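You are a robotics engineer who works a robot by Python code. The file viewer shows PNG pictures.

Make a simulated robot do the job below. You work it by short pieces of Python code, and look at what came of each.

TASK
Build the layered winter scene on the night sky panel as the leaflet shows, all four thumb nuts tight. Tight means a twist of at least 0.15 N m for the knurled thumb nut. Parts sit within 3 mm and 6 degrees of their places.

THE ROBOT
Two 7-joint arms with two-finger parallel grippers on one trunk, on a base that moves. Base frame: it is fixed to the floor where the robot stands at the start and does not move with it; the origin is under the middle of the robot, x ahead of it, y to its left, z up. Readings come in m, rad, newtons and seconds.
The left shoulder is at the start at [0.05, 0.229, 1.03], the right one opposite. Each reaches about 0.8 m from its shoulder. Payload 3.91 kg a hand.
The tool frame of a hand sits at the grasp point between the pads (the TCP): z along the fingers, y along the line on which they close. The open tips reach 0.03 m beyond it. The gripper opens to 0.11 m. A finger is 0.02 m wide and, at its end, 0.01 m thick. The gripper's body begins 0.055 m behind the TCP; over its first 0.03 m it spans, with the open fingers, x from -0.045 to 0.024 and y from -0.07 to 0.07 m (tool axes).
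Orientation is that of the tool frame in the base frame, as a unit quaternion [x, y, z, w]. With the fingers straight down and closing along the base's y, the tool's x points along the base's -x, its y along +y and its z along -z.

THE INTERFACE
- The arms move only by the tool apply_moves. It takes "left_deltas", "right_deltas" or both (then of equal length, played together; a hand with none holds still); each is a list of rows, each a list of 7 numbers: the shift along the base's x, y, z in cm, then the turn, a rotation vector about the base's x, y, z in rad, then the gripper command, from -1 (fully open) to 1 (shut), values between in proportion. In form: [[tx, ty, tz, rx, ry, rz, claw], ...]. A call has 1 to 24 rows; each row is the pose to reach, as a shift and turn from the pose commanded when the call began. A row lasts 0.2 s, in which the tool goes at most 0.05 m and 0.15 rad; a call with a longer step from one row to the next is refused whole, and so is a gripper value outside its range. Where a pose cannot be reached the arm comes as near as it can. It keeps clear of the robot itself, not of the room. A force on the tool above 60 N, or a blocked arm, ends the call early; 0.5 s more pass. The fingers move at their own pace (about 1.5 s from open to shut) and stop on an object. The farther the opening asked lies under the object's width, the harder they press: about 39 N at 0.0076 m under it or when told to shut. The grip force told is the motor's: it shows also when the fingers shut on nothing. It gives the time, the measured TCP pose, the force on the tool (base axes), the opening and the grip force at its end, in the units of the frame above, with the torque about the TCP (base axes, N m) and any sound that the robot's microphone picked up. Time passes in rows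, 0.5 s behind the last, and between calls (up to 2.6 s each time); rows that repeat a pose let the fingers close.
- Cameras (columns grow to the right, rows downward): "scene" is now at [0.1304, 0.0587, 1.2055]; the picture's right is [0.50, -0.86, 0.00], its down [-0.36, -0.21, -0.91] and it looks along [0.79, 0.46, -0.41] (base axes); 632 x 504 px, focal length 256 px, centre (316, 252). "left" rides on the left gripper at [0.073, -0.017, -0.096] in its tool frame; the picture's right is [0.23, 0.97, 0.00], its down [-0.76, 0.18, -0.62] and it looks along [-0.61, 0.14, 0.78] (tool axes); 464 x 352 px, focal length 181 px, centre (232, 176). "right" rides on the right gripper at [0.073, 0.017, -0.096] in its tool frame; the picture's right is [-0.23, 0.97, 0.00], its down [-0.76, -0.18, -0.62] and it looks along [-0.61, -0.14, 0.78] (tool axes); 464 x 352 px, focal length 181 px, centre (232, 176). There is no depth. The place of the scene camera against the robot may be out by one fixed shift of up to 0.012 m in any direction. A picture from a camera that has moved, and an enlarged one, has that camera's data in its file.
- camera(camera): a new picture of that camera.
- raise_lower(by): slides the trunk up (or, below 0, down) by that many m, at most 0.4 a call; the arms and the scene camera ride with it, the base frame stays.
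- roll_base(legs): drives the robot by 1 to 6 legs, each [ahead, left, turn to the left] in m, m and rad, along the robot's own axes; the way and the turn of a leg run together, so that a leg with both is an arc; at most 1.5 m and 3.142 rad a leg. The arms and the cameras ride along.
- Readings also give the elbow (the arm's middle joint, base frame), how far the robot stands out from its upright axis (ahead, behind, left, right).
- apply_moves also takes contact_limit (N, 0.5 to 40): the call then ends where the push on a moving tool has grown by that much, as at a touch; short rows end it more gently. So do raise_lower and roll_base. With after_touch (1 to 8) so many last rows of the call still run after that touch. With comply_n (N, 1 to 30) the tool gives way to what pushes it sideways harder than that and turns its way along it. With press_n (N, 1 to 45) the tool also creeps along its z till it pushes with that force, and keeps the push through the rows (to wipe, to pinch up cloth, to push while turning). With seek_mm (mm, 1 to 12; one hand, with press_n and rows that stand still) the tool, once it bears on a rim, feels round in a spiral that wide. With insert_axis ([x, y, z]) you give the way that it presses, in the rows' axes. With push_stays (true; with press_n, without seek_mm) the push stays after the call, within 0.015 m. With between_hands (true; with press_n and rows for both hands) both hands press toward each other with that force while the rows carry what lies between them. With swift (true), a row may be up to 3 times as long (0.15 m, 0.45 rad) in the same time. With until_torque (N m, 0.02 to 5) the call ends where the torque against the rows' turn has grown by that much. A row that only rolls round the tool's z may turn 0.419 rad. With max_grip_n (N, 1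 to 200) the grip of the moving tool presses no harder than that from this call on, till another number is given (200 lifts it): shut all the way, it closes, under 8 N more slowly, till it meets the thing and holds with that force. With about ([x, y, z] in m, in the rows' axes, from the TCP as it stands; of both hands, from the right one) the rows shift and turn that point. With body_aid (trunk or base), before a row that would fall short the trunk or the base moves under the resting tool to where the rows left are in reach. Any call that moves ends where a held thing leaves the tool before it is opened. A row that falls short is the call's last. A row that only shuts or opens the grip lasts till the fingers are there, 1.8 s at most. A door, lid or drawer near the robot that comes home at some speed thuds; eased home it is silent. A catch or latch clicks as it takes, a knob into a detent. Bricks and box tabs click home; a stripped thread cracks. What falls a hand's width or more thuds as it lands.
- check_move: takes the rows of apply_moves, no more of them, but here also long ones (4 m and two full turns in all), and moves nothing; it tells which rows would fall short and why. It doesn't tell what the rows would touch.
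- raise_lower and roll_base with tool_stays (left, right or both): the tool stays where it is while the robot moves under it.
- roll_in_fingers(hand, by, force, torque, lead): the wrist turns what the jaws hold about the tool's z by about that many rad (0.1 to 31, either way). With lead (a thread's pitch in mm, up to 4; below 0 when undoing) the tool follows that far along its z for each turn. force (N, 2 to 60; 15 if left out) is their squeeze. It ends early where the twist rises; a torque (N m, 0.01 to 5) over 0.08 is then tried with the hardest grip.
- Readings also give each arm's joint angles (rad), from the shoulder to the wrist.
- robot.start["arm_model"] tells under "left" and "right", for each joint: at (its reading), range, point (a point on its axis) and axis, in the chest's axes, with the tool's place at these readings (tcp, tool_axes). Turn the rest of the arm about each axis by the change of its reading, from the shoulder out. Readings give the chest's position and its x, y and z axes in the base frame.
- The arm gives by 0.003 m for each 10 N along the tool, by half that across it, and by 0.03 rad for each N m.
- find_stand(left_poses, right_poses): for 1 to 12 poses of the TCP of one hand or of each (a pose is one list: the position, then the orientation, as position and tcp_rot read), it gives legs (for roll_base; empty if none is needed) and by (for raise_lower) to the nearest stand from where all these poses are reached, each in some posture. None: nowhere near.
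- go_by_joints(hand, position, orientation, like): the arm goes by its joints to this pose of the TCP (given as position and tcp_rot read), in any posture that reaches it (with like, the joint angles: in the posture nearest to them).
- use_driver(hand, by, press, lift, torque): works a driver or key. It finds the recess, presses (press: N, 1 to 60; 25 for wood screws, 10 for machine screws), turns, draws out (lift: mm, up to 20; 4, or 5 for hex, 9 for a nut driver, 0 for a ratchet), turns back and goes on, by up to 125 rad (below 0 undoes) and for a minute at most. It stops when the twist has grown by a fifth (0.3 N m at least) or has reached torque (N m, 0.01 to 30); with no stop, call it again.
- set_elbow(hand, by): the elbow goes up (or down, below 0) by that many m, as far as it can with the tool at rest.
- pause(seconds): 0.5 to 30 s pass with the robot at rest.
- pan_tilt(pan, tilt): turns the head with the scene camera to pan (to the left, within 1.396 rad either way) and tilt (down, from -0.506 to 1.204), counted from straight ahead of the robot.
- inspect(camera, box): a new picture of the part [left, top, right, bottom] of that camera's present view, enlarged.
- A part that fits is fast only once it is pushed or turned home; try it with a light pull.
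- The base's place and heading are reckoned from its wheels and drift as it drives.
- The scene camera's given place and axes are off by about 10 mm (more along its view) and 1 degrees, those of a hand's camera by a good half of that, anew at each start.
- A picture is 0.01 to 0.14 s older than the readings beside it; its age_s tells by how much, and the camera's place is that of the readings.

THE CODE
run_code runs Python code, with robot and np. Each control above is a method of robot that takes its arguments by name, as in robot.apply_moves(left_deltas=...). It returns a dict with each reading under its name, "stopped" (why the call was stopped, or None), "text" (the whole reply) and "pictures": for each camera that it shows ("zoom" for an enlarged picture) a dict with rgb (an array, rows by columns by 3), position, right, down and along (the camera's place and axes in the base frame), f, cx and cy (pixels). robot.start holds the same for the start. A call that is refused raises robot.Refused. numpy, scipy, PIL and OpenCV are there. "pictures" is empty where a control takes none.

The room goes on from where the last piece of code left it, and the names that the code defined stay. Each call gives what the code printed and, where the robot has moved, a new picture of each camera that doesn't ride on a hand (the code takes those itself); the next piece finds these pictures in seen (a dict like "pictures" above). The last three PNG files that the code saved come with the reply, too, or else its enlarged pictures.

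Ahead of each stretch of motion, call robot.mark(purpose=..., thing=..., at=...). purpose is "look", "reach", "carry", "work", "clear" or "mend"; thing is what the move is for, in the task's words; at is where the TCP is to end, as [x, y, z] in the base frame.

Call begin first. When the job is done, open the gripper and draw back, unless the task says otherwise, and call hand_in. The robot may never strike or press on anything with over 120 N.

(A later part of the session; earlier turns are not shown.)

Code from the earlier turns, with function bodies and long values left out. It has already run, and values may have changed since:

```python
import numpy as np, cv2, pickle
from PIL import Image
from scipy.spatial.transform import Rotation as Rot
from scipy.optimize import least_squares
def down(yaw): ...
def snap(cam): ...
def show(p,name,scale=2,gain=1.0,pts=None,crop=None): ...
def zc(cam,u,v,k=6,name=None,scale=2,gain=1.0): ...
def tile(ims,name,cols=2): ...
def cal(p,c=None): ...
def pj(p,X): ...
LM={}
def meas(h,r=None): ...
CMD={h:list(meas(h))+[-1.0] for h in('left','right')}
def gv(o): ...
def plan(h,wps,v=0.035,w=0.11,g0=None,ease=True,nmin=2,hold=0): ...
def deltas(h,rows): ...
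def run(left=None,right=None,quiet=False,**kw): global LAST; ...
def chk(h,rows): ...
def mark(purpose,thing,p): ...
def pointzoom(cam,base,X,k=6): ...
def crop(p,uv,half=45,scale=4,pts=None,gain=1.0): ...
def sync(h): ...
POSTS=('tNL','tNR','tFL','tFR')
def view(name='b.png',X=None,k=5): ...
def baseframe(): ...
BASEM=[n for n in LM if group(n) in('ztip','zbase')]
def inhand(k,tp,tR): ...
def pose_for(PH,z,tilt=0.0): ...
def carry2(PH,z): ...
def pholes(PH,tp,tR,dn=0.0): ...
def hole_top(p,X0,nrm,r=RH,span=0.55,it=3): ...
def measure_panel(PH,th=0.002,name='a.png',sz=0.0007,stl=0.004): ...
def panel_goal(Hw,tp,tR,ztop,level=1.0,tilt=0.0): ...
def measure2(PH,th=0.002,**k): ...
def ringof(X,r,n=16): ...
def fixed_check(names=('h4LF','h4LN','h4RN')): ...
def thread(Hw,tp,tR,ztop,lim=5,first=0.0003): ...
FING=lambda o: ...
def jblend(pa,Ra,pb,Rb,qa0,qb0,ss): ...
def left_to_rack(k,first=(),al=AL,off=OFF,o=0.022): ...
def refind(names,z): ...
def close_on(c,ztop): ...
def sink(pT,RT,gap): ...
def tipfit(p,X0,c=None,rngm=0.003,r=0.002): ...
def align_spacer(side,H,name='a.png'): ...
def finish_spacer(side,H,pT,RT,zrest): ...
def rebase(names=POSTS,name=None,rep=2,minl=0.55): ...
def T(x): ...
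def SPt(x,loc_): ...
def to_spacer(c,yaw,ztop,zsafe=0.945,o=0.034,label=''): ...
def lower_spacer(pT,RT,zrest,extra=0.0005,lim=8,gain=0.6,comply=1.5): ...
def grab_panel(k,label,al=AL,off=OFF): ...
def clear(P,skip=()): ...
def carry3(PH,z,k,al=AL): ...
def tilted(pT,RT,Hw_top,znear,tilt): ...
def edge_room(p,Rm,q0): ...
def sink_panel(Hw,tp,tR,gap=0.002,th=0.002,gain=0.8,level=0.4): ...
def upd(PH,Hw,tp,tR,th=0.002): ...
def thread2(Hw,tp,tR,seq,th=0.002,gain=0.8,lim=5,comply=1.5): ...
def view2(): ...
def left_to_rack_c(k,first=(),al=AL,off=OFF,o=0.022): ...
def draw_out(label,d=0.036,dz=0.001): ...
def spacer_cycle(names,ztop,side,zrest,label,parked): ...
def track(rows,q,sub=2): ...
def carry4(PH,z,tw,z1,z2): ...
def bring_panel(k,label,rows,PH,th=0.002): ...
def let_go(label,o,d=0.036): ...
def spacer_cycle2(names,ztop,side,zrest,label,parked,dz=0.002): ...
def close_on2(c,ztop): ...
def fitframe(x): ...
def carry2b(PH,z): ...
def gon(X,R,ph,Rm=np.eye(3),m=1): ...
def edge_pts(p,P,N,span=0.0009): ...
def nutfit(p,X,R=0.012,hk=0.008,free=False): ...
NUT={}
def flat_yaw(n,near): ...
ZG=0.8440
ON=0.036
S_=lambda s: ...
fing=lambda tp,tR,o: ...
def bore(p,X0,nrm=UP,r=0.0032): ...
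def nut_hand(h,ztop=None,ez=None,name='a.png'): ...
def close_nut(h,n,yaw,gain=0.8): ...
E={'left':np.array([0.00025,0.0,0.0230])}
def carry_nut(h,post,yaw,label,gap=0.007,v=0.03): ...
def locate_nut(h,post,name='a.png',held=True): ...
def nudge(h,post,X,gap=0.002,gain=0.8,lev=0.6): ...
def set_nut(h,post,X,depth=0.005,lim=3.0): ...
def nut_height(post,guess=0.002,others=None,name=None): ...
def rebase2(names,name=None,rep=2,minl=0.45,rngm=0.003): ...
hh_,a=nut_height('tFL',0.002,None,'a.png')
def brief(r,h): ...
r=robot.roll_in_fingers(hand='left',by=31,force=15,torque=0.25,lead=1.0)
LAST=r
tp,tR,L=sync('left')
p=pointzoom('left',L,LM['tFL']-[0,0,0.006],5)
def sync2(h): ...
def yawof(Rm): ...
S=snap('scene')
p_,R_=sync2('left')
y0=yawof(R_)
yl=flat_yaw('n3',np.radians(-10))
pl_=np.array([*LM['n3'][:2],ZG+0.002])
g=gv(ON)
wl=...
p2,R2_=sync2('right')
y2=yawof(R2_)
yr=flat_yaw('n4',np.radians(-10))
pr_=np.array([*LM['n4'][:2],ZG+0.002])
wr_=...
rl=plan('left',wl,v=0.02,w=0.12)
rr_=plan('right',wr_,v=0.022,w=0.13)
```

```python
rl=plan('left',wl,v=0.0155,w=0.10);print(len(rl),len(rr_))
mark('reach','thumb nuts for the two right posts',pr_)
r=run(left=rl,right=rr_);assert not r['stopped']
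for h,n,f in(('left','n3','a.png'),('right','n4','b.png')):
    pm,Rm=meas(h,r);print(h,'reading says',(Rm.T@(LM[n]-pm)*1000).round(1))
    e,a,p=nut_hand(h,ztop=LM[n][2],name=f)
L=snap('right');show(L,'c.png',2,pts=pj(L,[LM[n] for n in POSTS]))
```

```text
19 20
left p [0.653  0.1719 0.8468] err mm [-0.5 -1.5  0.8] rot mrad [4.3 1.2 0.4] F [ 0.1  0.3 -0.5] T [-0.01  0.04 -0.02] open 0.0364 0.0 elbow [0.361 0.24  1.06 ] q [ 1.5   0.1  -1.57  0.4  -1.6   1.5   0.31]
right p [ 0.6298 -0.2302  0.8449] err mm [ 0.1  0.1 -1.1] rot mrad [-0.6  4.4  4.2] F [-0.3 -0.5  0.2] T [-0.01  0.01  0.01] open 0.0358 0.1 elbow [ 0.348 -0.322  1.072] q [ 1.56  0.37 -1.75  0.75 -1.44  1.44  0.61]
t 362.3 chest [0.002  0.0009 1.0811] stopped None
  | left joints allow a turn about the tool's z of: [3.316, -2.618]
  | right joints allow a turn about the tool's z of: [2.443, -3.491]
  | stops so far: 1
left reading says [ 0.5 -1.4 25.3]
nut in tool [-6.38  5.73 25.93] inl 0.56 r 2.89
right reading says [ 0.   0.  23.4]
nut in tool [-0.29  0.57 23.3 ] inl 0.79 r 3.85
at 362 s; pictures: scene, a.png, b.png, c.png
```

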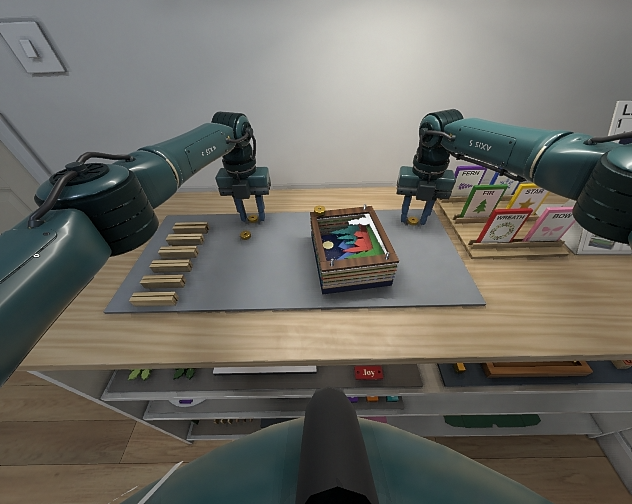

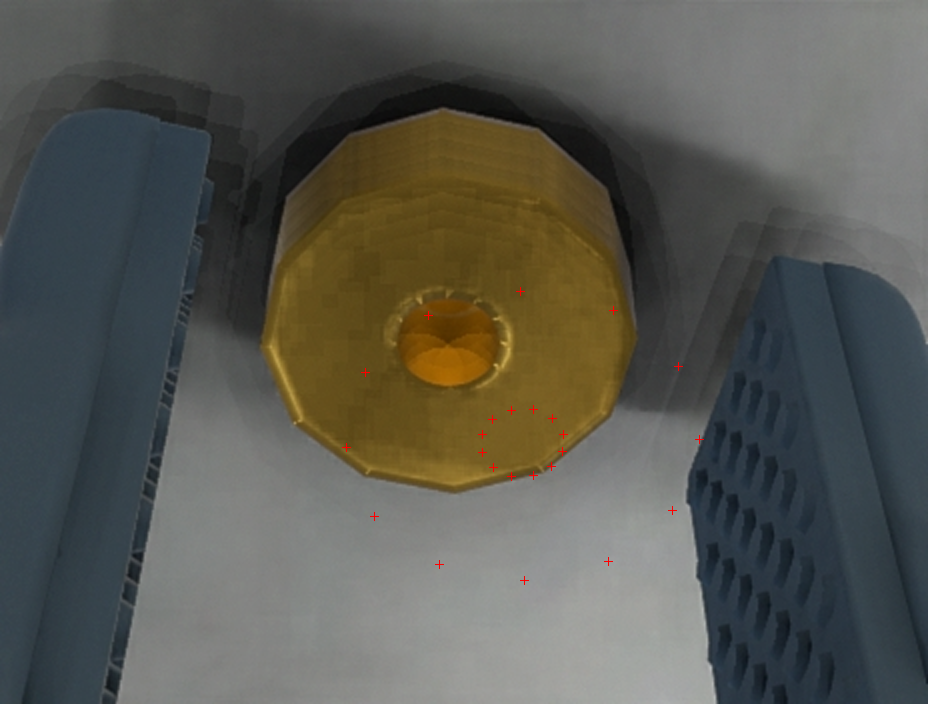

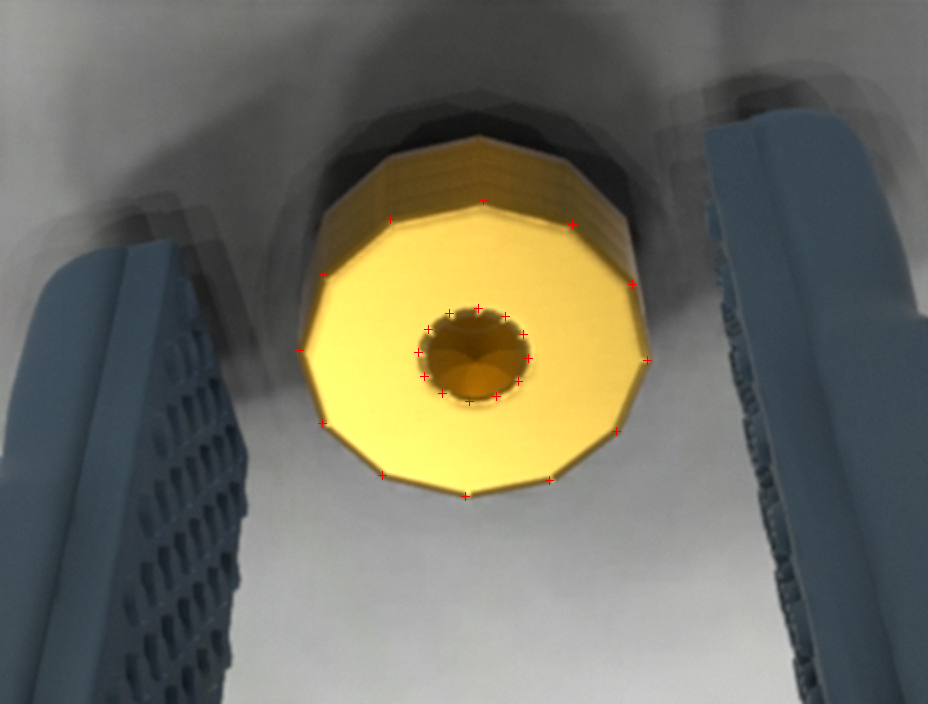

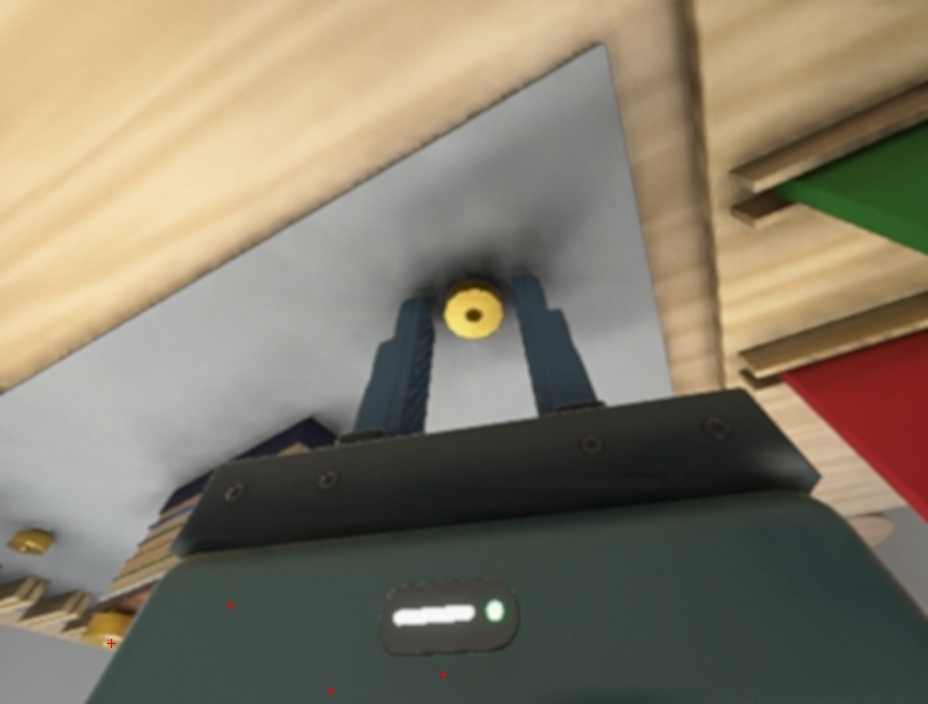

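```python
def nutsil(p,X,ph=None,R=0.01225,hk=0.009,mask=None,freez=False):
    cam=cal(p)['position'];X=X.copy();th=np.linspace(0,2*np.pi,144,endpoint=False);N=np.stack([np.cos(th),np.sin(th),0*th],1);d=(X-cam)*[1,1,0];d/=np.linalg.norm(d)
    ok=np.ones(144,bool) if mask is None else mask(N);far=(N@d>0.15)&ok;near=(N@d<-0.15)&ok
    def rad(P,c,ph):
        v=(P-c)[:,:2];a=(np.arctan2(v[:,1],v[:,0])-ph)%(np.pi/6)-np.pi/12;return np.linalg.norm(v,axis=1)*np.cos(a)-R*np.cos(np.pi/12)
    def lift(P,z): return cam+(P-cam)*((z-cam[2])/(P[:,2]-cam[2]))[:,None]
    for span in(0.0035,0.0012):
        E1,w1=edge_pts(p,X+R*N[far],N[far],span);E2,w2=edge_pts(p,X-[0,0,hk]+R*N[near],N[near],span);best=None
        for p0 in np.radians([0,8,15,23]):
            s=least_squares(lambda x:np.concatenate([rad(lift(E1,X[2]+x[3]),X+[x[0],x[1],0],x[2]),rad(lift(E2,X[2]+x[3]-hk),X+[x[0],x[1],0],x[2]),[x[3]*(0.001 if freez else 100)]])/0.0001,[0,0,p0,0],loss='cauchy',x_scale=[1e-3,1e-3,.1,1e-3])
            if best is None or s.cost<best.cost: best=s
        X=X+[best.x[0],best.x[1],best.x[3]]
    return dict(X=X,ph=best.x[2]%(np.pi/6),inl=float((np.abs(best.fun)<2.5).mean()),uv=pj(p,X),ring=pj(p,np.vstack([gon(X,R,best.x[2]),[X]])))
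def nut_hand2(h,ztop,ims=None):
    tp,tR,L=sync(h);pm,Rm=meas(h,LAST);ez=(tp[2]+pm[2])/2-ztop;X0=tp+tR@[0,0,ez]
    p=pointzoom(h,L,X0,6);m=lambda N:np.abs(N@tR[:,1])<0.85
    a=nutsil(p,X0,mask=m);e=tR.T@(a['X']-tp);b=nutsil(p,a['X'],mask=m,freez=True)
    print(h,'nut in tool',(e*1000).round(2),'inl',round(a['inl'],2),'free z',(tR.T@(b['X']-tp)*1000).round(2),round(b['inl'],2),'flats off by deg',round((np.degrees(a['ph']-yawof(tR))%30)-15,1))
    if ims is not None: ims.append(crop(p,a['uv']-[0,15],130,2,a['ring'],1.3))
    return e,a
ims=[];el_,al_=nut_hand2('left',LM['n3'][2],ims);er_,ar_=nut_hand2('right',LM['n4'][2],ims);tile(ims,'a.png',2)
L=snap('right');p=zc('right',45,305,6);show(p,'b.png',2,gain=1.4)
```

```text
left nut in tool [ 0.62 -0.98 25.6 ] inl 0.77 free z [ 1.29 -1.32 24.43] 1.0 flats off by deg -0.5
right nut in tool [-0.4   0.66 23.33] inl 0.87 free z [-1.25  0.41 24.8 ] 0.94 flats off by deg 2.0
at 362 s; pictures: a.png, b.png
```

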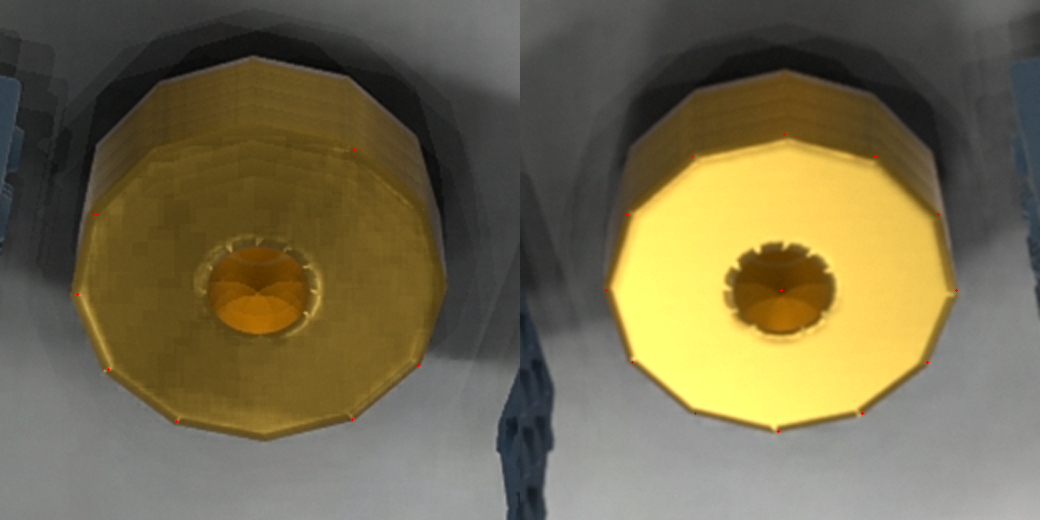

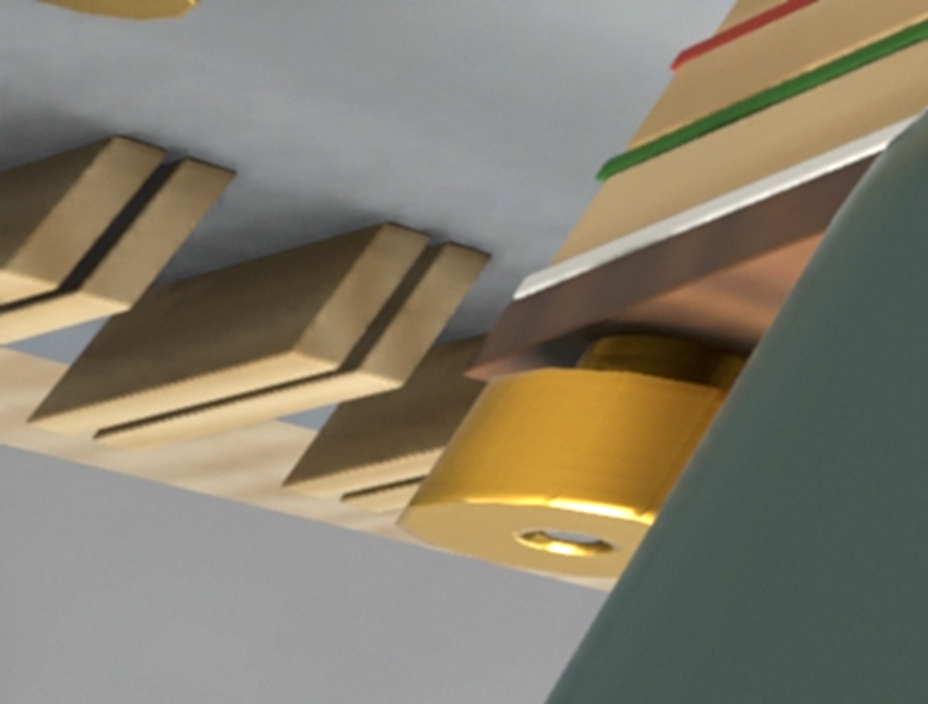

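```python
def closing(h,e,gain=0.8,ez=0.0222):
    tp,tR,_=CMD[h];pg=tp+tR@(np.array([e[0],e[1],e[2]-ez])*gain);Rl=down(yawof(tR));Rn=Rot.from_rotvec(Rot.from_matrix(Rl@tR.T).as_rotvec()*0.5).as_matrix()@tR
    return [(pg,Rn,gv(0.032))]*2+[(pg,Rn,1.0)]*3
r=run(left=closing('left',np.array([0.0009,-0.0011,0.0250])),right=closing('right',np.array([-0.0006,0.0005,0.0237])),max_grip_n=20)
ims=[];el_,al_=nut_hand2('left',LM['n3'][2],ims);er_,ar_=nut_hand2('right',LM['n4'][2],ims);tile(ims,'a.png',2)
S=snap('scene');ims=[]
for h,n in(('left','n3'),('right','n4')):
    ps=pointzoom('scene',S,LM[n]+[0,0,0.005]);tp,tR=sync2(h);ims.append(crop(ps,pj(ps,LM[n]),60,5,pj(ps,fing(tp,tR,0.024)+[LM[n]]),1.4))
tile(ims,'b.png',2)
```

```text
left p [0.6532 0.1729 0.8442] err mm [-1.9 -1.  -1. ] rot mrad [3.4 1.2 0. ] F [-0.7 -0.4  0.2] T [-0.04  0.02  0.  ] open 0.0241 17.3 elbow [0.362 0.236 1.056] q [ 1.49  0.09 -1.57  0.37 -1.6   1.5   0.3 ]
right p [ 0.6307 -0.2306  0.8446] err mm [-0.  -2.1  1. ] rot mrad [-0.5  1.2  1.7] F [-0.6  0.1  0.1] T [ 0.03  0.05 -0.01] open 0.0235 17.7 elbow [ 0.348 -0.321  1.073] q [ 1.56  0.37 -1.75  0.75 -1.44  1.44  0.61]
t 363.9 chest [0.002  0.0009 1.0811] stopped None
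  | left joints allow a turn about the tool's z of: [3.316, -2.618]
  | right joints allow a turn about the tool's z of: [2.443, -3.491]
  | stops so far: 1
left nut in tool [ 0.07 -0.13 22.59] inl 0.95 free z [ 0.23 -0.18 22.34] 0.99 flats off by deg 0.1
right nut in tool [-1.04  0.06 23.44] inl 0.98 free z [-1.58 -0.04 24.3 ] 0.96 flats off by deg 1.4
at 364 s; pictures: scene, a.png, b.png
```

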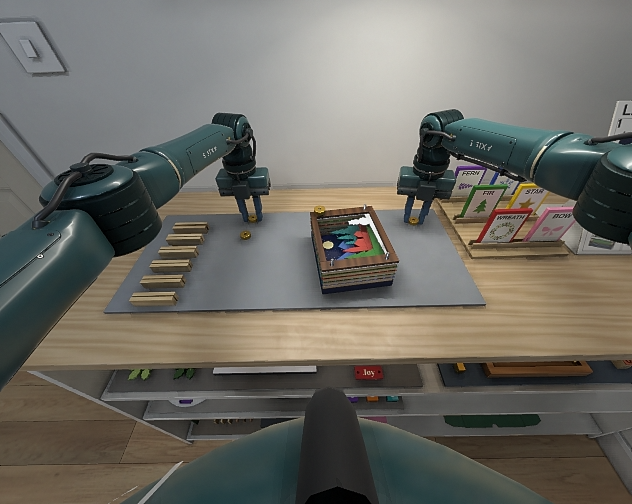

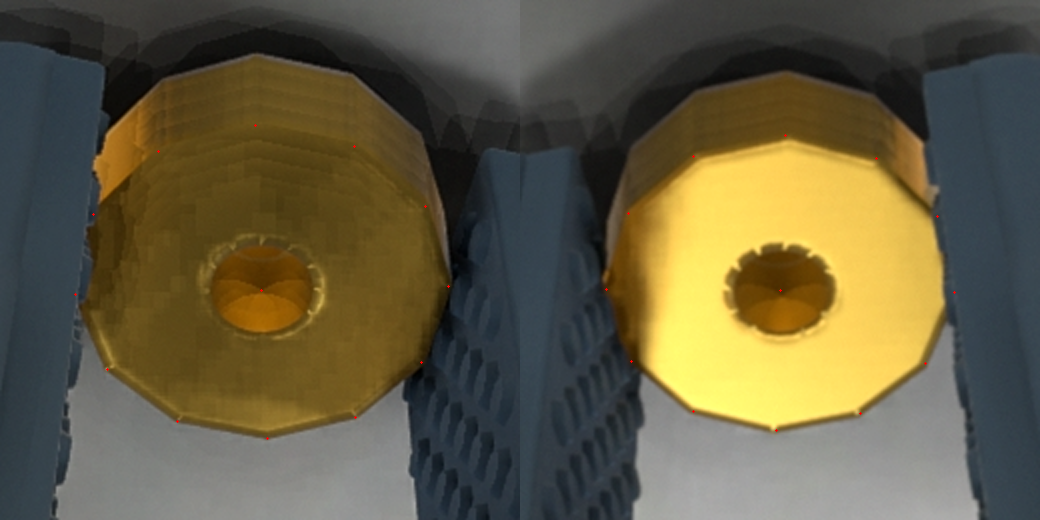

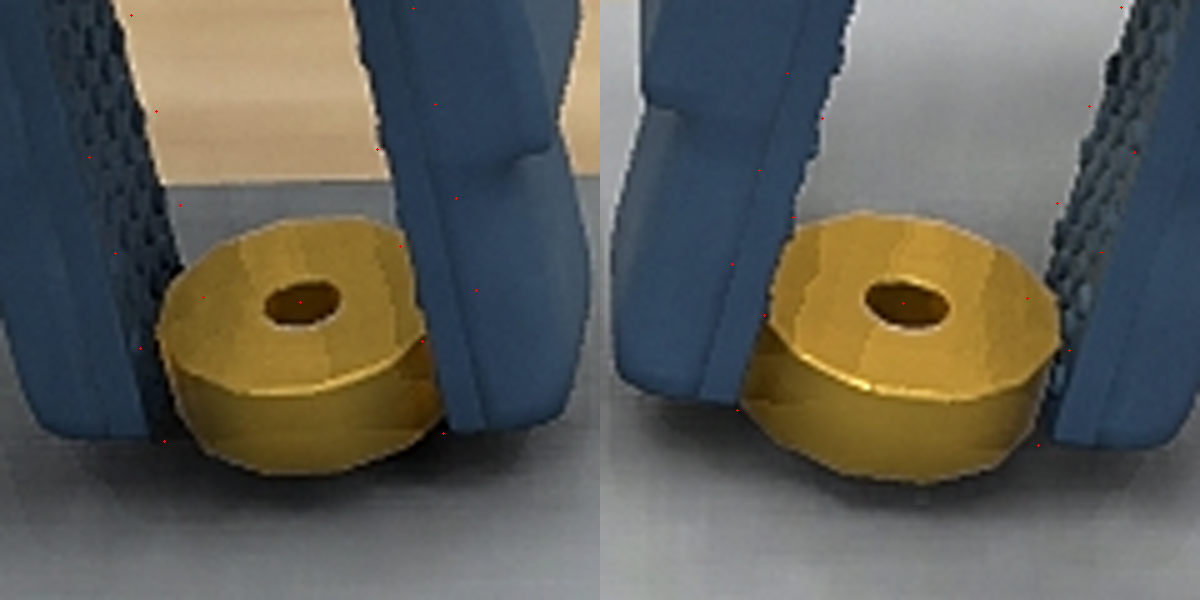

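```python
E['right']=np.array([-0.0012,0.00005,0.0237]);E['left']=np.array([0.0001,-0.0001,0.0225]);HN=0.014
LOOSE={'n2'};DONE={'tFL'}
def locate_nut(h,post,name='a.png'):
    tp,tR,L=sync(h);pm,Rm_=meas(h,LAST);S=snap('scene');X0=tp+tR@E[h];ims=[];hob=[]
    ph=pointzoom(h,L,X0);a=nutsil(ph,X0,mask=lambda N:np.abs(N@tR[:,1])<0.85);Eh=tR.T@(a['X']-tp);ims.append(crop(ph,a['uv'],120,1.5,a['ring'],1.3))
    if a['inl']<0.7 or np.linalg.norm(Eh-E[h])>0.0006: print('hand fit not used',(Eh*1000).round(2));Eh=E[h]
    ps=pointzoom('scene',S,X0);b=bore(ps,X0);ims.append(crop(ps,b['uv'],45,4,b['ring'],1.3))
    for n in [n for n in POSTS if n!=post]+sorted(LOOSE):
        uv=pj(L,LM[n])
        if not(10<uv[0]<454 and 10<uv[1]<200): continue
        p=zc(h,uv[0],uv[1]);o=tipfit(p,LM[n],rngm=0.005) if n in POSTS else nutsil(p,LM[n]);ims.append(crop(p,o['uv'],45,4,o['ring']))
        if o['inl']>0.6: hob.append((p,n,o))
    tile(ims,name,5)
    def T(x): return tp+x[:3],Rot.from_rotvec(x[3:]).as_matrix()@tR
    rv=Rot.from_matrix(Rm_@tR.T).as_rotvec()/2
    def f(x):
        t,Rm=T(x);e=[(pj(ps,t+Rm@Eh)-b['uv'])/0.3]
        e+=[(pj(p,tp+tR@(Rm.T@(LM[n]-t)))-o['uv'])/(1.0 if n in POSTS else 2.0) for p,n,o in hob]
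        return np.concatenate(e+[(x[:3]-(pm-tp)/2)/.0015,(x[3:]-rv)/0.003])
    s=least_squares(f,np.zeros(6),x_scale=1e-3);t,Rm=T(s.x);X=t+Rm@Eh;C=np.linalg.inv(s.jac.T@s.jac)
    print('in hand',(Eh*1000).round(2),'inl',round(a['inl'],2),round(b['inl'],2),[(n,round(o['inl'],2)) for p,n,o in hob],'res',s.fun.round(1))
    print('nut top - tip: cam',((tp+tR@Eh-LM[post])*1000).round(2),'reading',((pm+Rm_@Eh-LM[post])*1000).round(2),'fit',((X-LM[post])*1000).round(2),'sd',(np.sqrt(np.diag(C))*1000).round(2),'tilt',(Rm[:2,2]*1000).round(1))
    CMD[h][0]=t.copy();CMD[h][1]=Rm.copy();E[h]=Eh
    return X,t,Rm
rebase2(POSTS,'c.png');sync2('right');label='thumb nut for the far right post'
rows=carry_nut('right','tFR',np.radians(-12),label,gap=0.0055);assert 'every' in chk('right',rows)
r=run(right=rows);assert not r['stopped']
X,t,Rm=locate_nut('right','tFR')
L=snap('right');p=pointzoom('right',L,X-[0,0,0.012],4);show(p,'b.png',2,gain=1.3)
```

```text
base moved [-0.07  0.03] 0.2 mrad; res {'tNL': [-0.03, 0.02], 'tNR': [-0.05, -0.0], 'tFL': [-0.02, 0.03], 'tFR': [0.09, -0.04]}
right p [ 0.5903 -0.0949  0.9411] err mm [-2.8  2.5  1.1] rot mrad [ 2.5  1.3 -8.1] F [ 0.   0.1 -0.5] T [0.   0.01 0.  ] open 0.0235 17.6 elbow [ 0.353 -0.282  1.124] q [ 1.72  0.23 -1.69  0.97 -1.4   1.58  0.95]
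t 366.4 chest [0.0021 0.0008 1.0811] stopped None
  | right joints allow a turn about the tool's z of: [2.094, -3.84]
  | stops so far: 1
in hand [-1.12 -0.08 23.7 ] inl 0.98 0.74 [('tFL', 0.9), ('n2', 0.82)] res [-0.2 -0.1 -0.6  0.   0.5  0.2 -0.2  0.2 -0.1  0.   0.2  0.2]
nut top - tip: cam [-0.65  2.41 20.42] reading [-2.75  2.71 20.59] fit [-1.97  2.85 20.39] sd [0.27 0.13 0.18 1.68 2.87 1.96] tilt [-1.9  3.5]
at 366 s; pictures: scene, c.png, a.png, b.png
```

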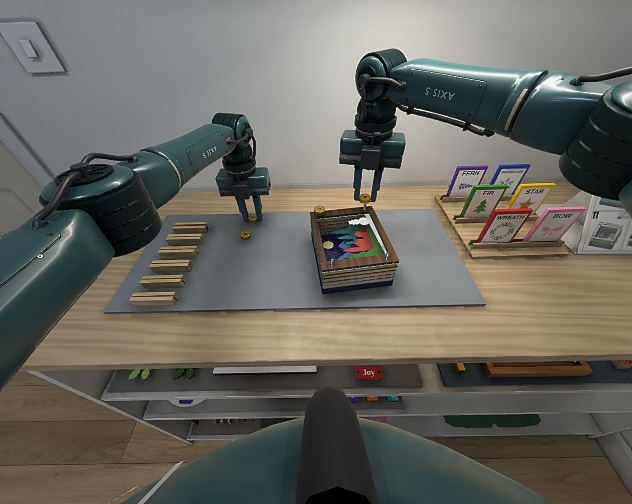

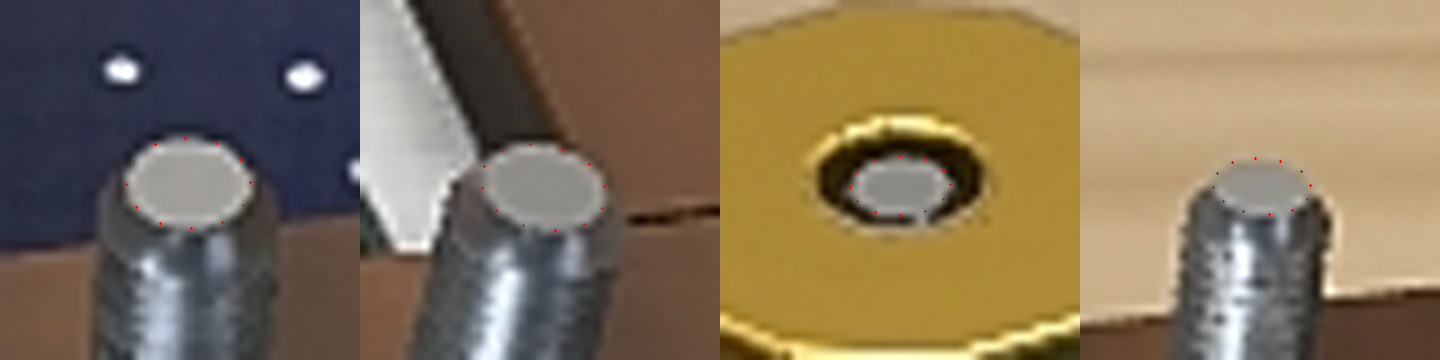

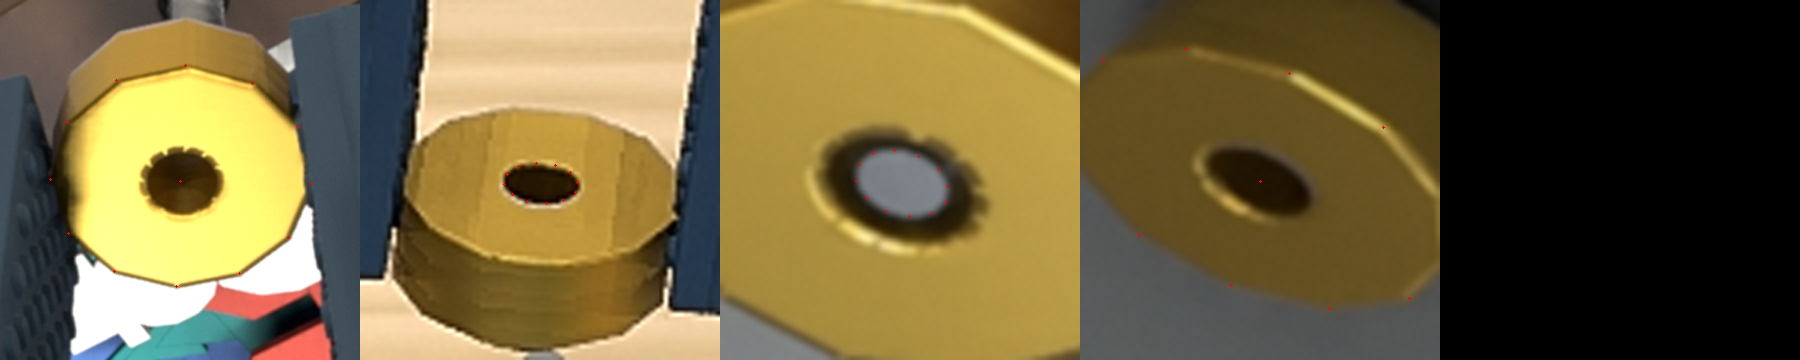

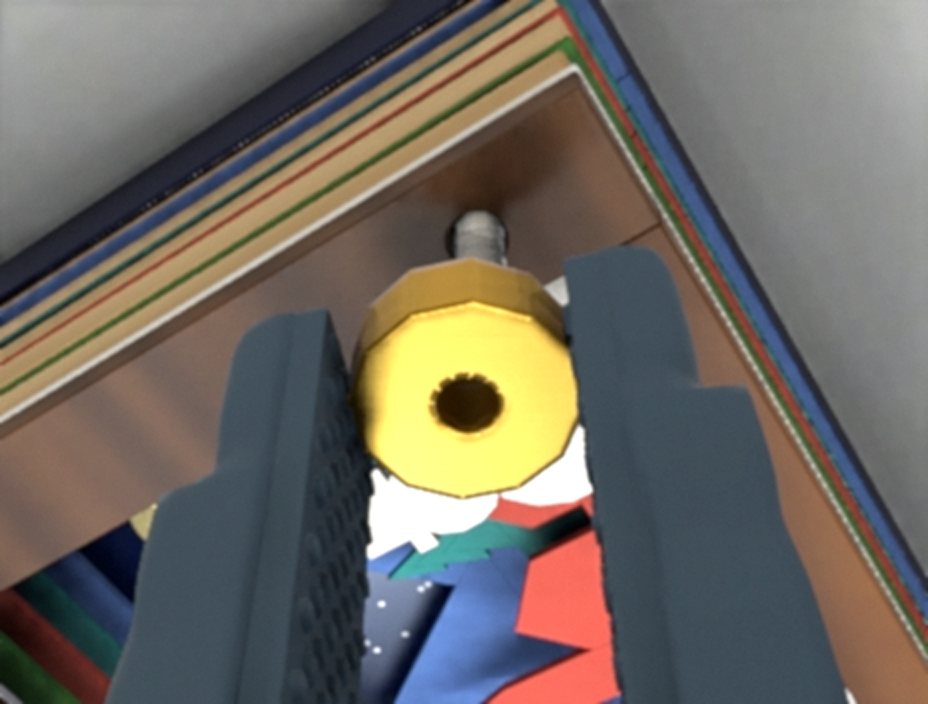

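```python
def set_nut(h,post,X,lim=3.0):
    pn,Rn=nudge(h,post,X,gap=0.0,gain=0.7,lev=0.5);z0=CMD[h][0][2]
    zs=[min(z0-0.001,pn[2]+0.001)]+[pn[2]-d for d in(0.0005,0.002,0.004,0.006,0.008,0.0095,0.0105,0.0115,0.0125,0.0135,0.0145)]
    zs=[z for i,z in enumerate(zs) if i==0 or z<zs[0]]
    return run(**{h:[(np.array([pn[0],pn[1],z]),Rn,1.0) for z in zs]},contact_limit=lim,comply_n=1.5)
def place_nut(h,post,X):
    if np.linalg.norm((X-LM[post])[:2])>0.0012:
        pn,Rn=nudge(h,post,X,gap=min(0.0025,X[2]-LM[post][2]-HN))
        run(**{h:plan(h,[(pn,Rn,1.0)],v=0.003,ease=False)},quiet=True)
        X,t,Rm=locate_nut(h,post)
    assert np.linalg.norm((X-LM[post])[:2])<0.002
    r=set_nut(h,post,X)
    return locate_nut(h,post)
X,t,Rm=place_nut('right','tFR',X)
S=snap('scene');ps=pointzoom('scene',S,X);Image.fromarray(crop(ps,pj(ps,X-[0,0,0.012]),90,5,pj(ps,[X,LM['tFR']]),1.4)).save('b.png')
```

```text
in hand [-1.14 -0.08 23.7 ] inl 1.0 0.82 [('tFL', 0.94), ('n2', 0.84)] res [-0.2 -0.1 -0.5 -0.   0.5  0.4 -0.2 -0.2  0.   0.1  0.3  0.4]
nut top - tip: cam [ 0.22 -0.99 16.85] reading [-0.84 -1.91 14.99] fit [-0.7  -1.69 15.95] sd [0.27 0.13 0.19 1.68 2.86 1.92] tilt [-2.3  4. ]
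right p [ 0.5929 -0.0977  0.9238] err mm [0. 0. 0.] rot mrad [0. 0. 0.] F [ 0.1 -0.3 -0.2] T [-0.02  0.04 -0.02] open 0.0235 17.3 elbow [ 0.356 -0.283  1.117] q [ 1.7   0.24 -1.7   0.98 -1.42  1.55  0.95]
t 369.9 chest [0.002  0.0009 1.081 ] stopped stopped in row 12 (right hand): the force on the tool changed by as much as was asked; the commanded pose now lies on the row's line, as far along as the tool got
  | right joints allow a turn about the tool's z of: [2.094, -3.84]
  | stops so far: 1
  | stopped in row 12 (right hand): the force on the tool changed by as much as was asked; the commanded pose now lies on the row's line, as far along as the tool got
in hand [-1.12 -0.05 23.7 ] inl 1.0 0.79 [('n2', 0.83)] res [ 0.   0.   0.1  0.1 -0.3  0.4  0.2  0.1  0.1  0.2]
nut top - tip: cam [ 1.2  -1.27  3.03] reading [ 0.01 -0.37  3.28] fit [ 0.09 -0.25  3.42] sd [0.69 0.21 0.48 1.92 2.94 2.33] tilt [ 7.2 -5.6]
at 370 s; pictures: scene, a.png, b.png
```

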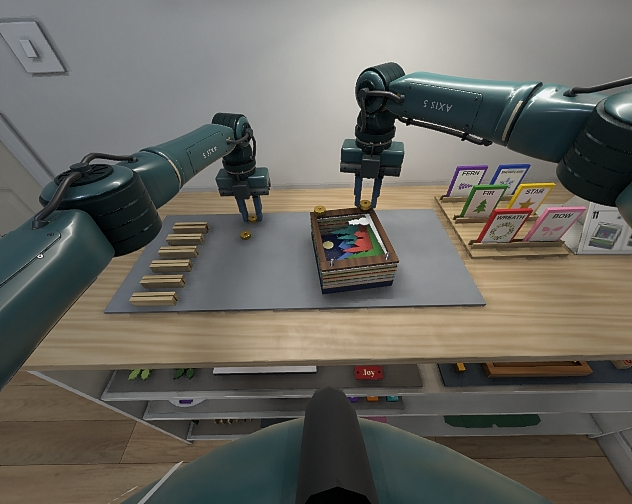

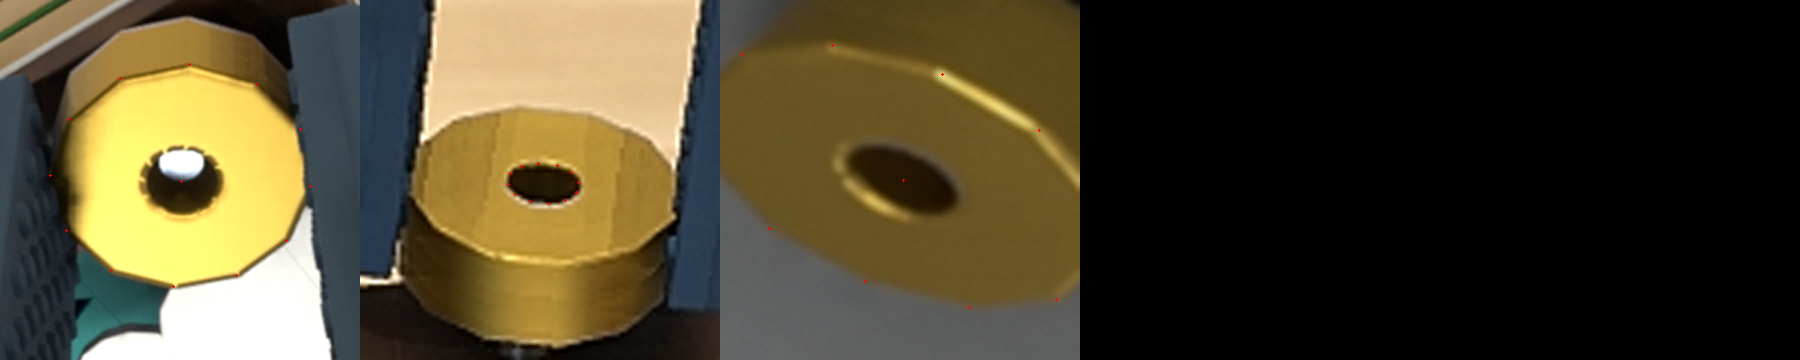

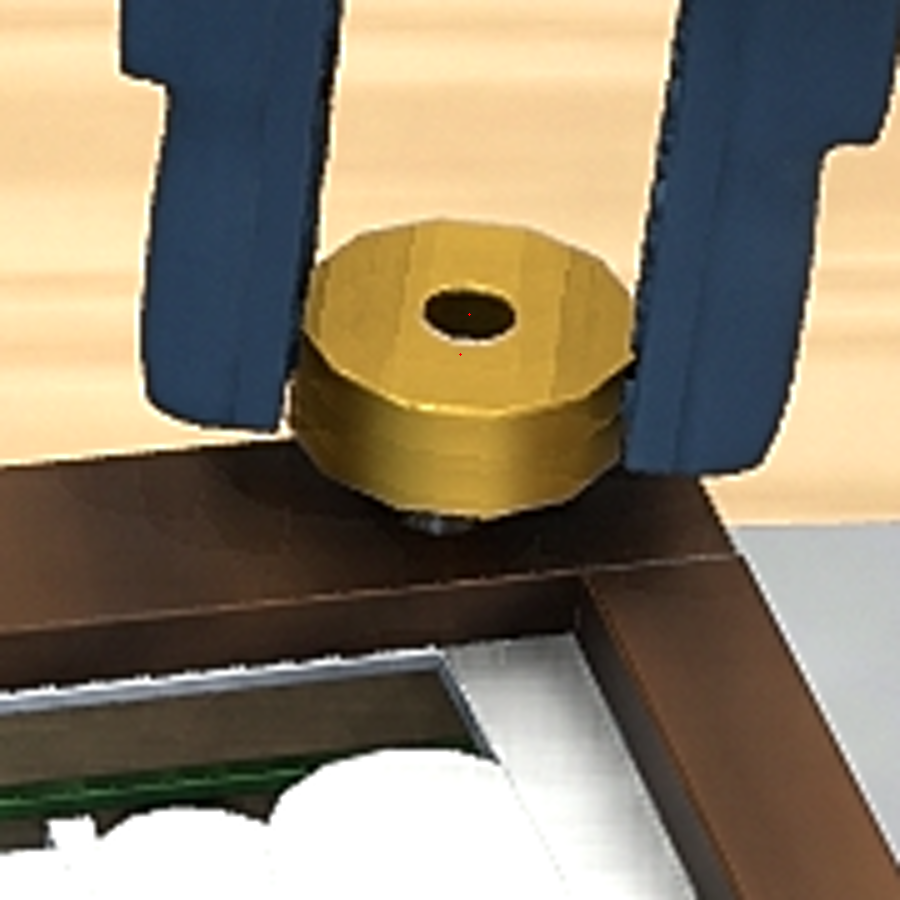

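```python
def tighten(h,post,label,torque=0.25):
    global LAST
    mark('work',label,CMD[h][0]-[0,0,0.0032])
    r=robot.roll_in_fingers(hand=h,by=28,force=15,torque=torque,lead=1.0);LAST=r;CMD[h][2]=gv(r[h+'_opening']);brief(r,h)
    tp,tR,L=sync(h);print(tp,np.degrees(yawof(tR)))
    view();p=pointzoom(h,L,LM[post]-[0,0,0.006],5);show(p,'a.png',2,gain=1.3);return r
r=tighten('right','tFR',label)
```

```text
time_s: 452.4
right_position: [0.8614, 0.2568, 0.9223]
right_tcp_rot: [0.992, 0.126, 0.01, 0.003]
right_contact_force: [0.5, 0.2, 0.0]
right_mean force: [0.18, 0.23, 0.1]
right_wrist_torque: [-0.06, 0.01, 0.0]
right_opening: 0.0375
right_finger_force: 0.2
right_joint angles: [1.607, 0.246, -1.531, 0.997, -1.587, 1.628, 0.902]
right_elbow: [0.7184, -0.0089, 1.0949]
stops so far: 1
fingers rolled: 19.548
strokes: 10
stopped: the twist at the wrist rose to the torque asked for
[ 0.5923 -0.0976  0.9218] -8.815355853513333
at 452 s; pictures: scene, b.png, a.png
```

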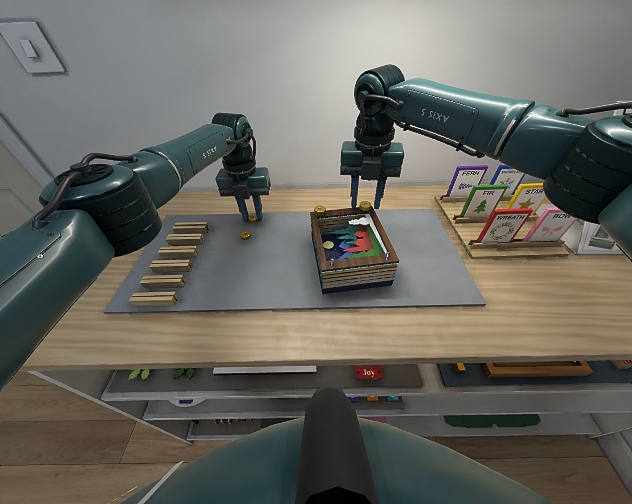

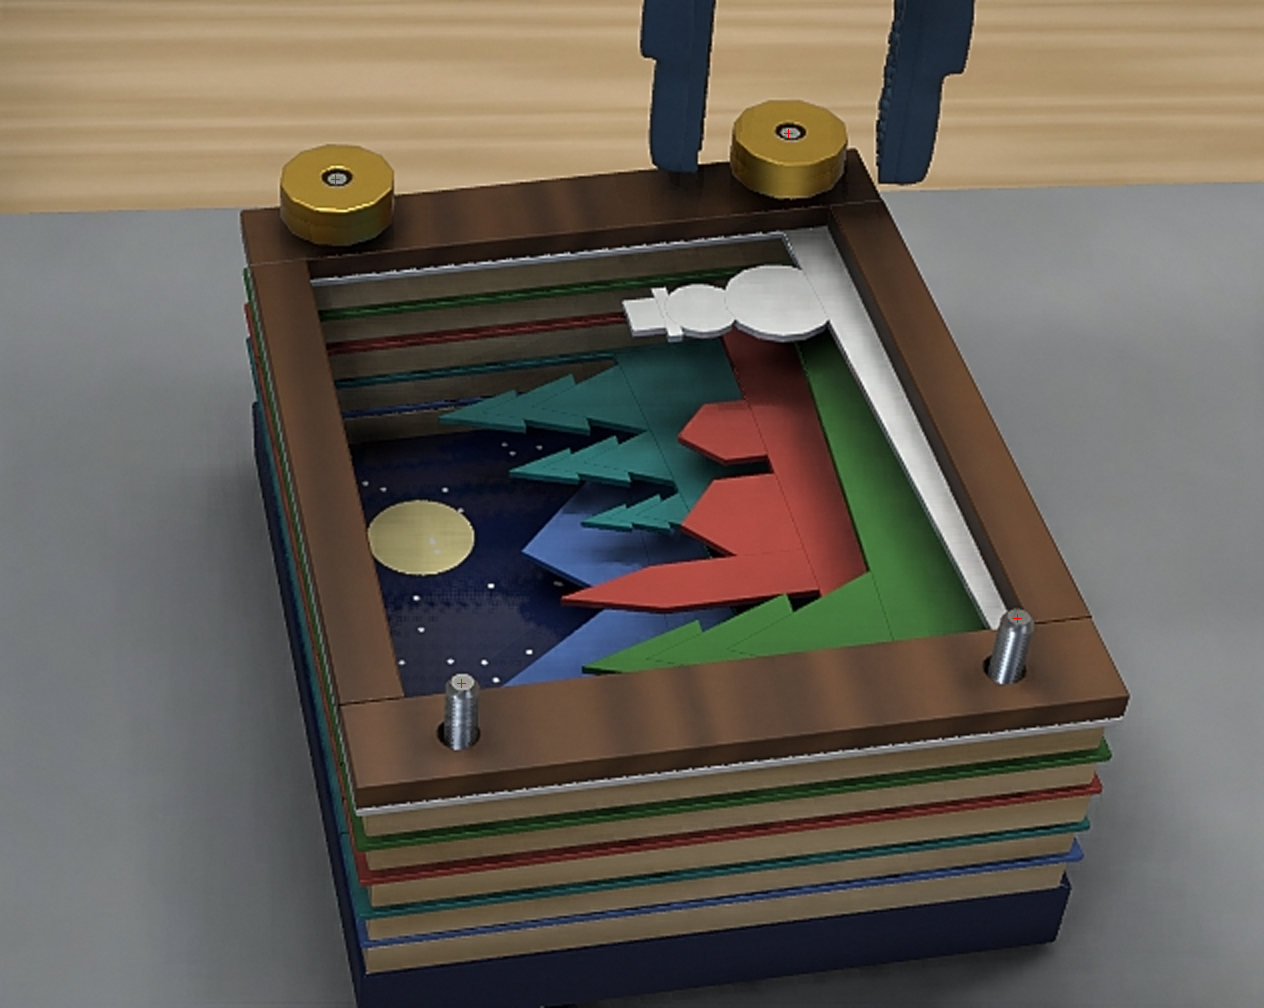

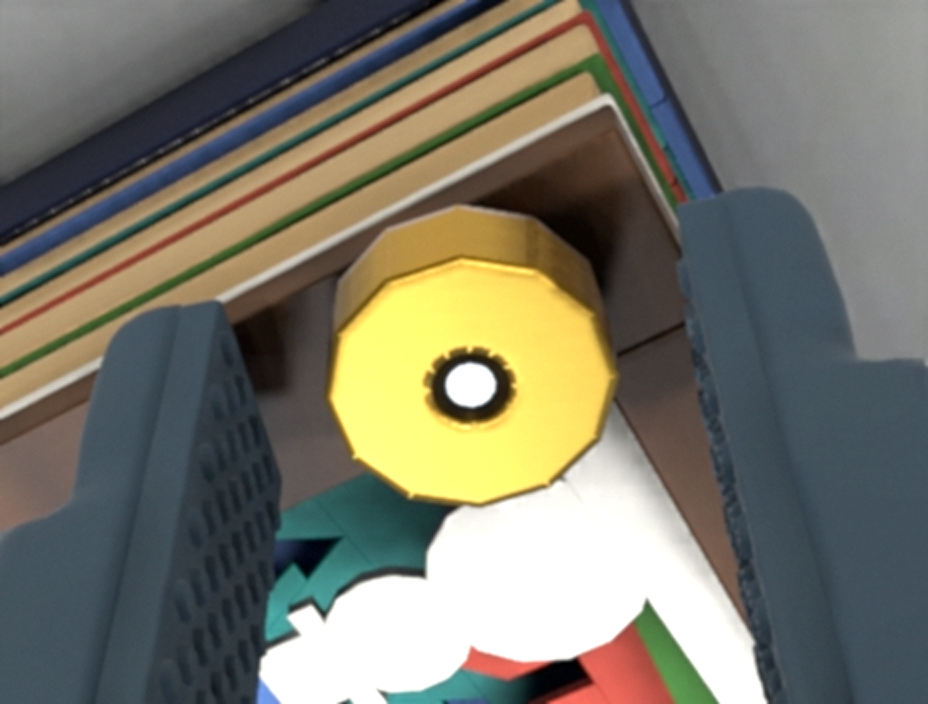

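```python
DONE.add('tFR');rebase2(POSTS)
label='thumb nut for the near right post'
p2,R2_=sync2('right');g=CMD['right'][2];PEND=np.array([0.55,-0.35,1.02])
rr_=plan('right',[(p2+[0,0,0.025],R2_,g),(p2+[-0.005,-0.04,0.055],R2_,g),(PEND,down(yawof(R2_)),g)],v=0.026)
p0_,R0_=sync2('left');RT=down(np.radians(-18));pT=LM['tNR']+[0,0,HN+0.006]-RT@E['left'];d=pT-p0_;d[2]=0;d/=np.linalg.norm(d)
rl=plan('left',[(p0_+[0,0,0.03],R0_,1),(p0_+d*0.06+[0,0,0.10],R0_,1),(pT-d*0.03+[0,0,0.014],RT,1),(pT,RT,1)],v=0.028)
print(len(rl),len(rr_),chk('left',rl),chk('right',rr_));print([p.round(3).tolist() for p,_,_ in rl])
assert 'every' in chk('left',rl) and 'every' in chk('right',rr_)
mark('carry',label,pT-[0,0,0.017])
r=run(left=rl,right=rr_);assert not r['stopped']
X,t,Rm=locate_nut('left','tNR')
L=snap('left');show(L,'b.png',2,pts=pj(L,[LM[n] for n in POSTS]))
```

```text
base moved [ 0.38 -0.38] -1.4 mrad; res {'tNL': [-0.04, 0.04], 'tNR': [-0.03, -0.05], 'tFL': [0.03, 0.08], 'tFR': [0.04, -0.07]}
18 14 left hand would fall short: row 14, 15, 16, 17, 18 (row 14: the arm would meet the other arm; short by 0.014 m and 0.017 rad; another posture of the arm reaches the last pose; with body_aid the robot looks for a place from which the rows are in reach) every row is in reach
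[[0.654, 0.173, 0.853], [0.654, 0.173, 0.871], [0.645, 0.161, 0.892], [0.635, 0.147, 0.912], [0.625, 0.133, 0.932], [0.613, 0.116, 0.944], [0.597, 0.095, 0.945], [0.582, 0.073, 0.946], [0.566, 0.052, 0.947], [0.551, 0.03, 0.948], [0.535, 0.009, 0.949], [0.519, -0.013, 0.95], [0.504, -0.034, 0.951], [0.488, -0.056, 0.952], [0.473, -0.077, 0.953], [0.458, -0.098, 0.951], [0.448, -0.111, 0.943], [0.443, -0.117, 0.939]]
Traceback (most recent call last):
  File "code135", line 8, in <module>
    assert 'every' in chk('left',rl) and 'every' in chk('right',rr_)
           ^^^^^^^^^^^^^^^^^^^^^^^^^^^^^^^^^^^^^^^^^^^^^^^^^^^^^^^^^
AssertionError
at 452 s; pictures: scene, 1120_zoom.png, 1121_zoom.png, 1122_zoom.png
```

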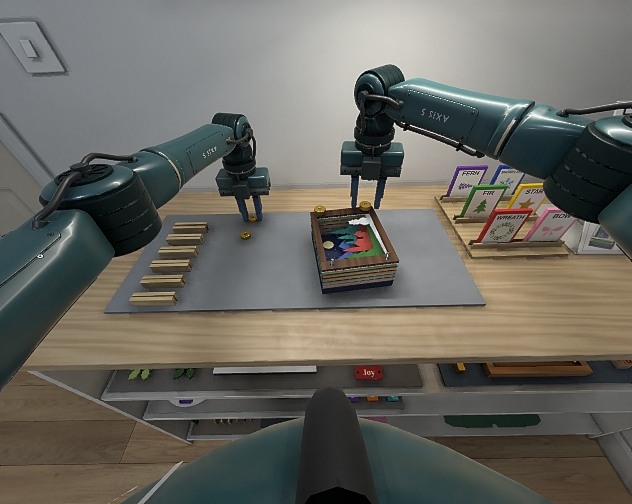

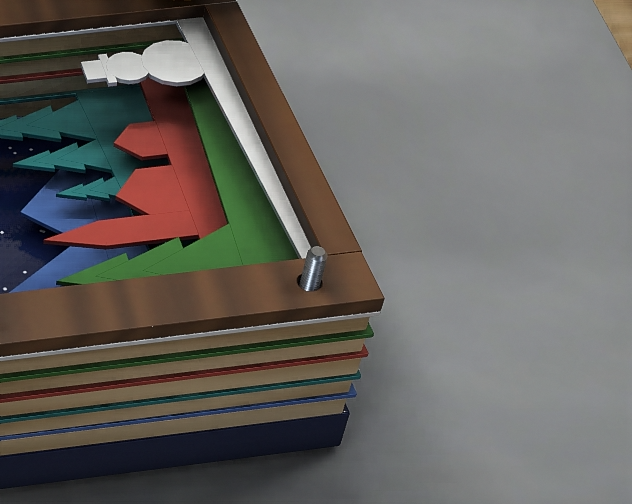

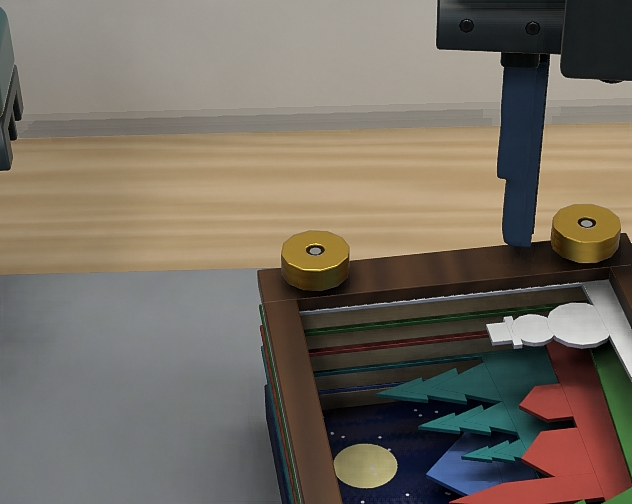

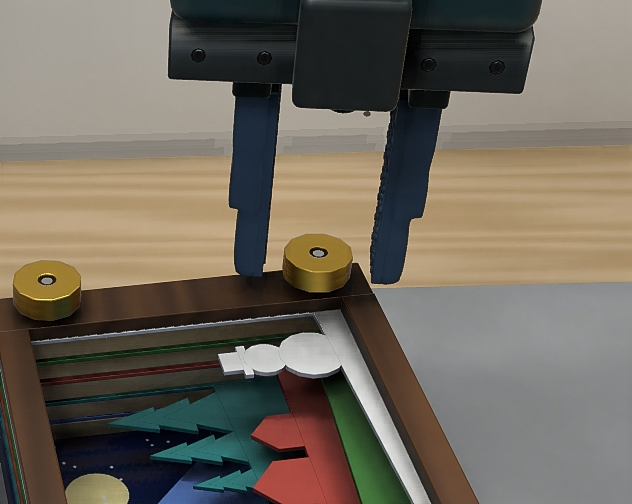

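```python
n_=max(len(rl),len(rr_));rr2=rr_+[rr_[-1]]*(n_-len(rr_))
txt=robot.check_move(left_deltas=deltas('left',rl),right_deltas=deltas('right',rr2))['text'];print(txt)
print([round(float(np.linalg.norm(a[0]-b[0])),3) for a,b in zip(rl,rr2)])
```

```text
every row is in reach
[0.288, 0.288, 0.292, 0.295, 0.3, 0.305, 0.306, 0.309, 0.311, 0.314, 0.318, 0.322, 0.319, 0.308, 0.292, 0.277, 0.271, 0.268]
at 452 s; pictures: scene
```

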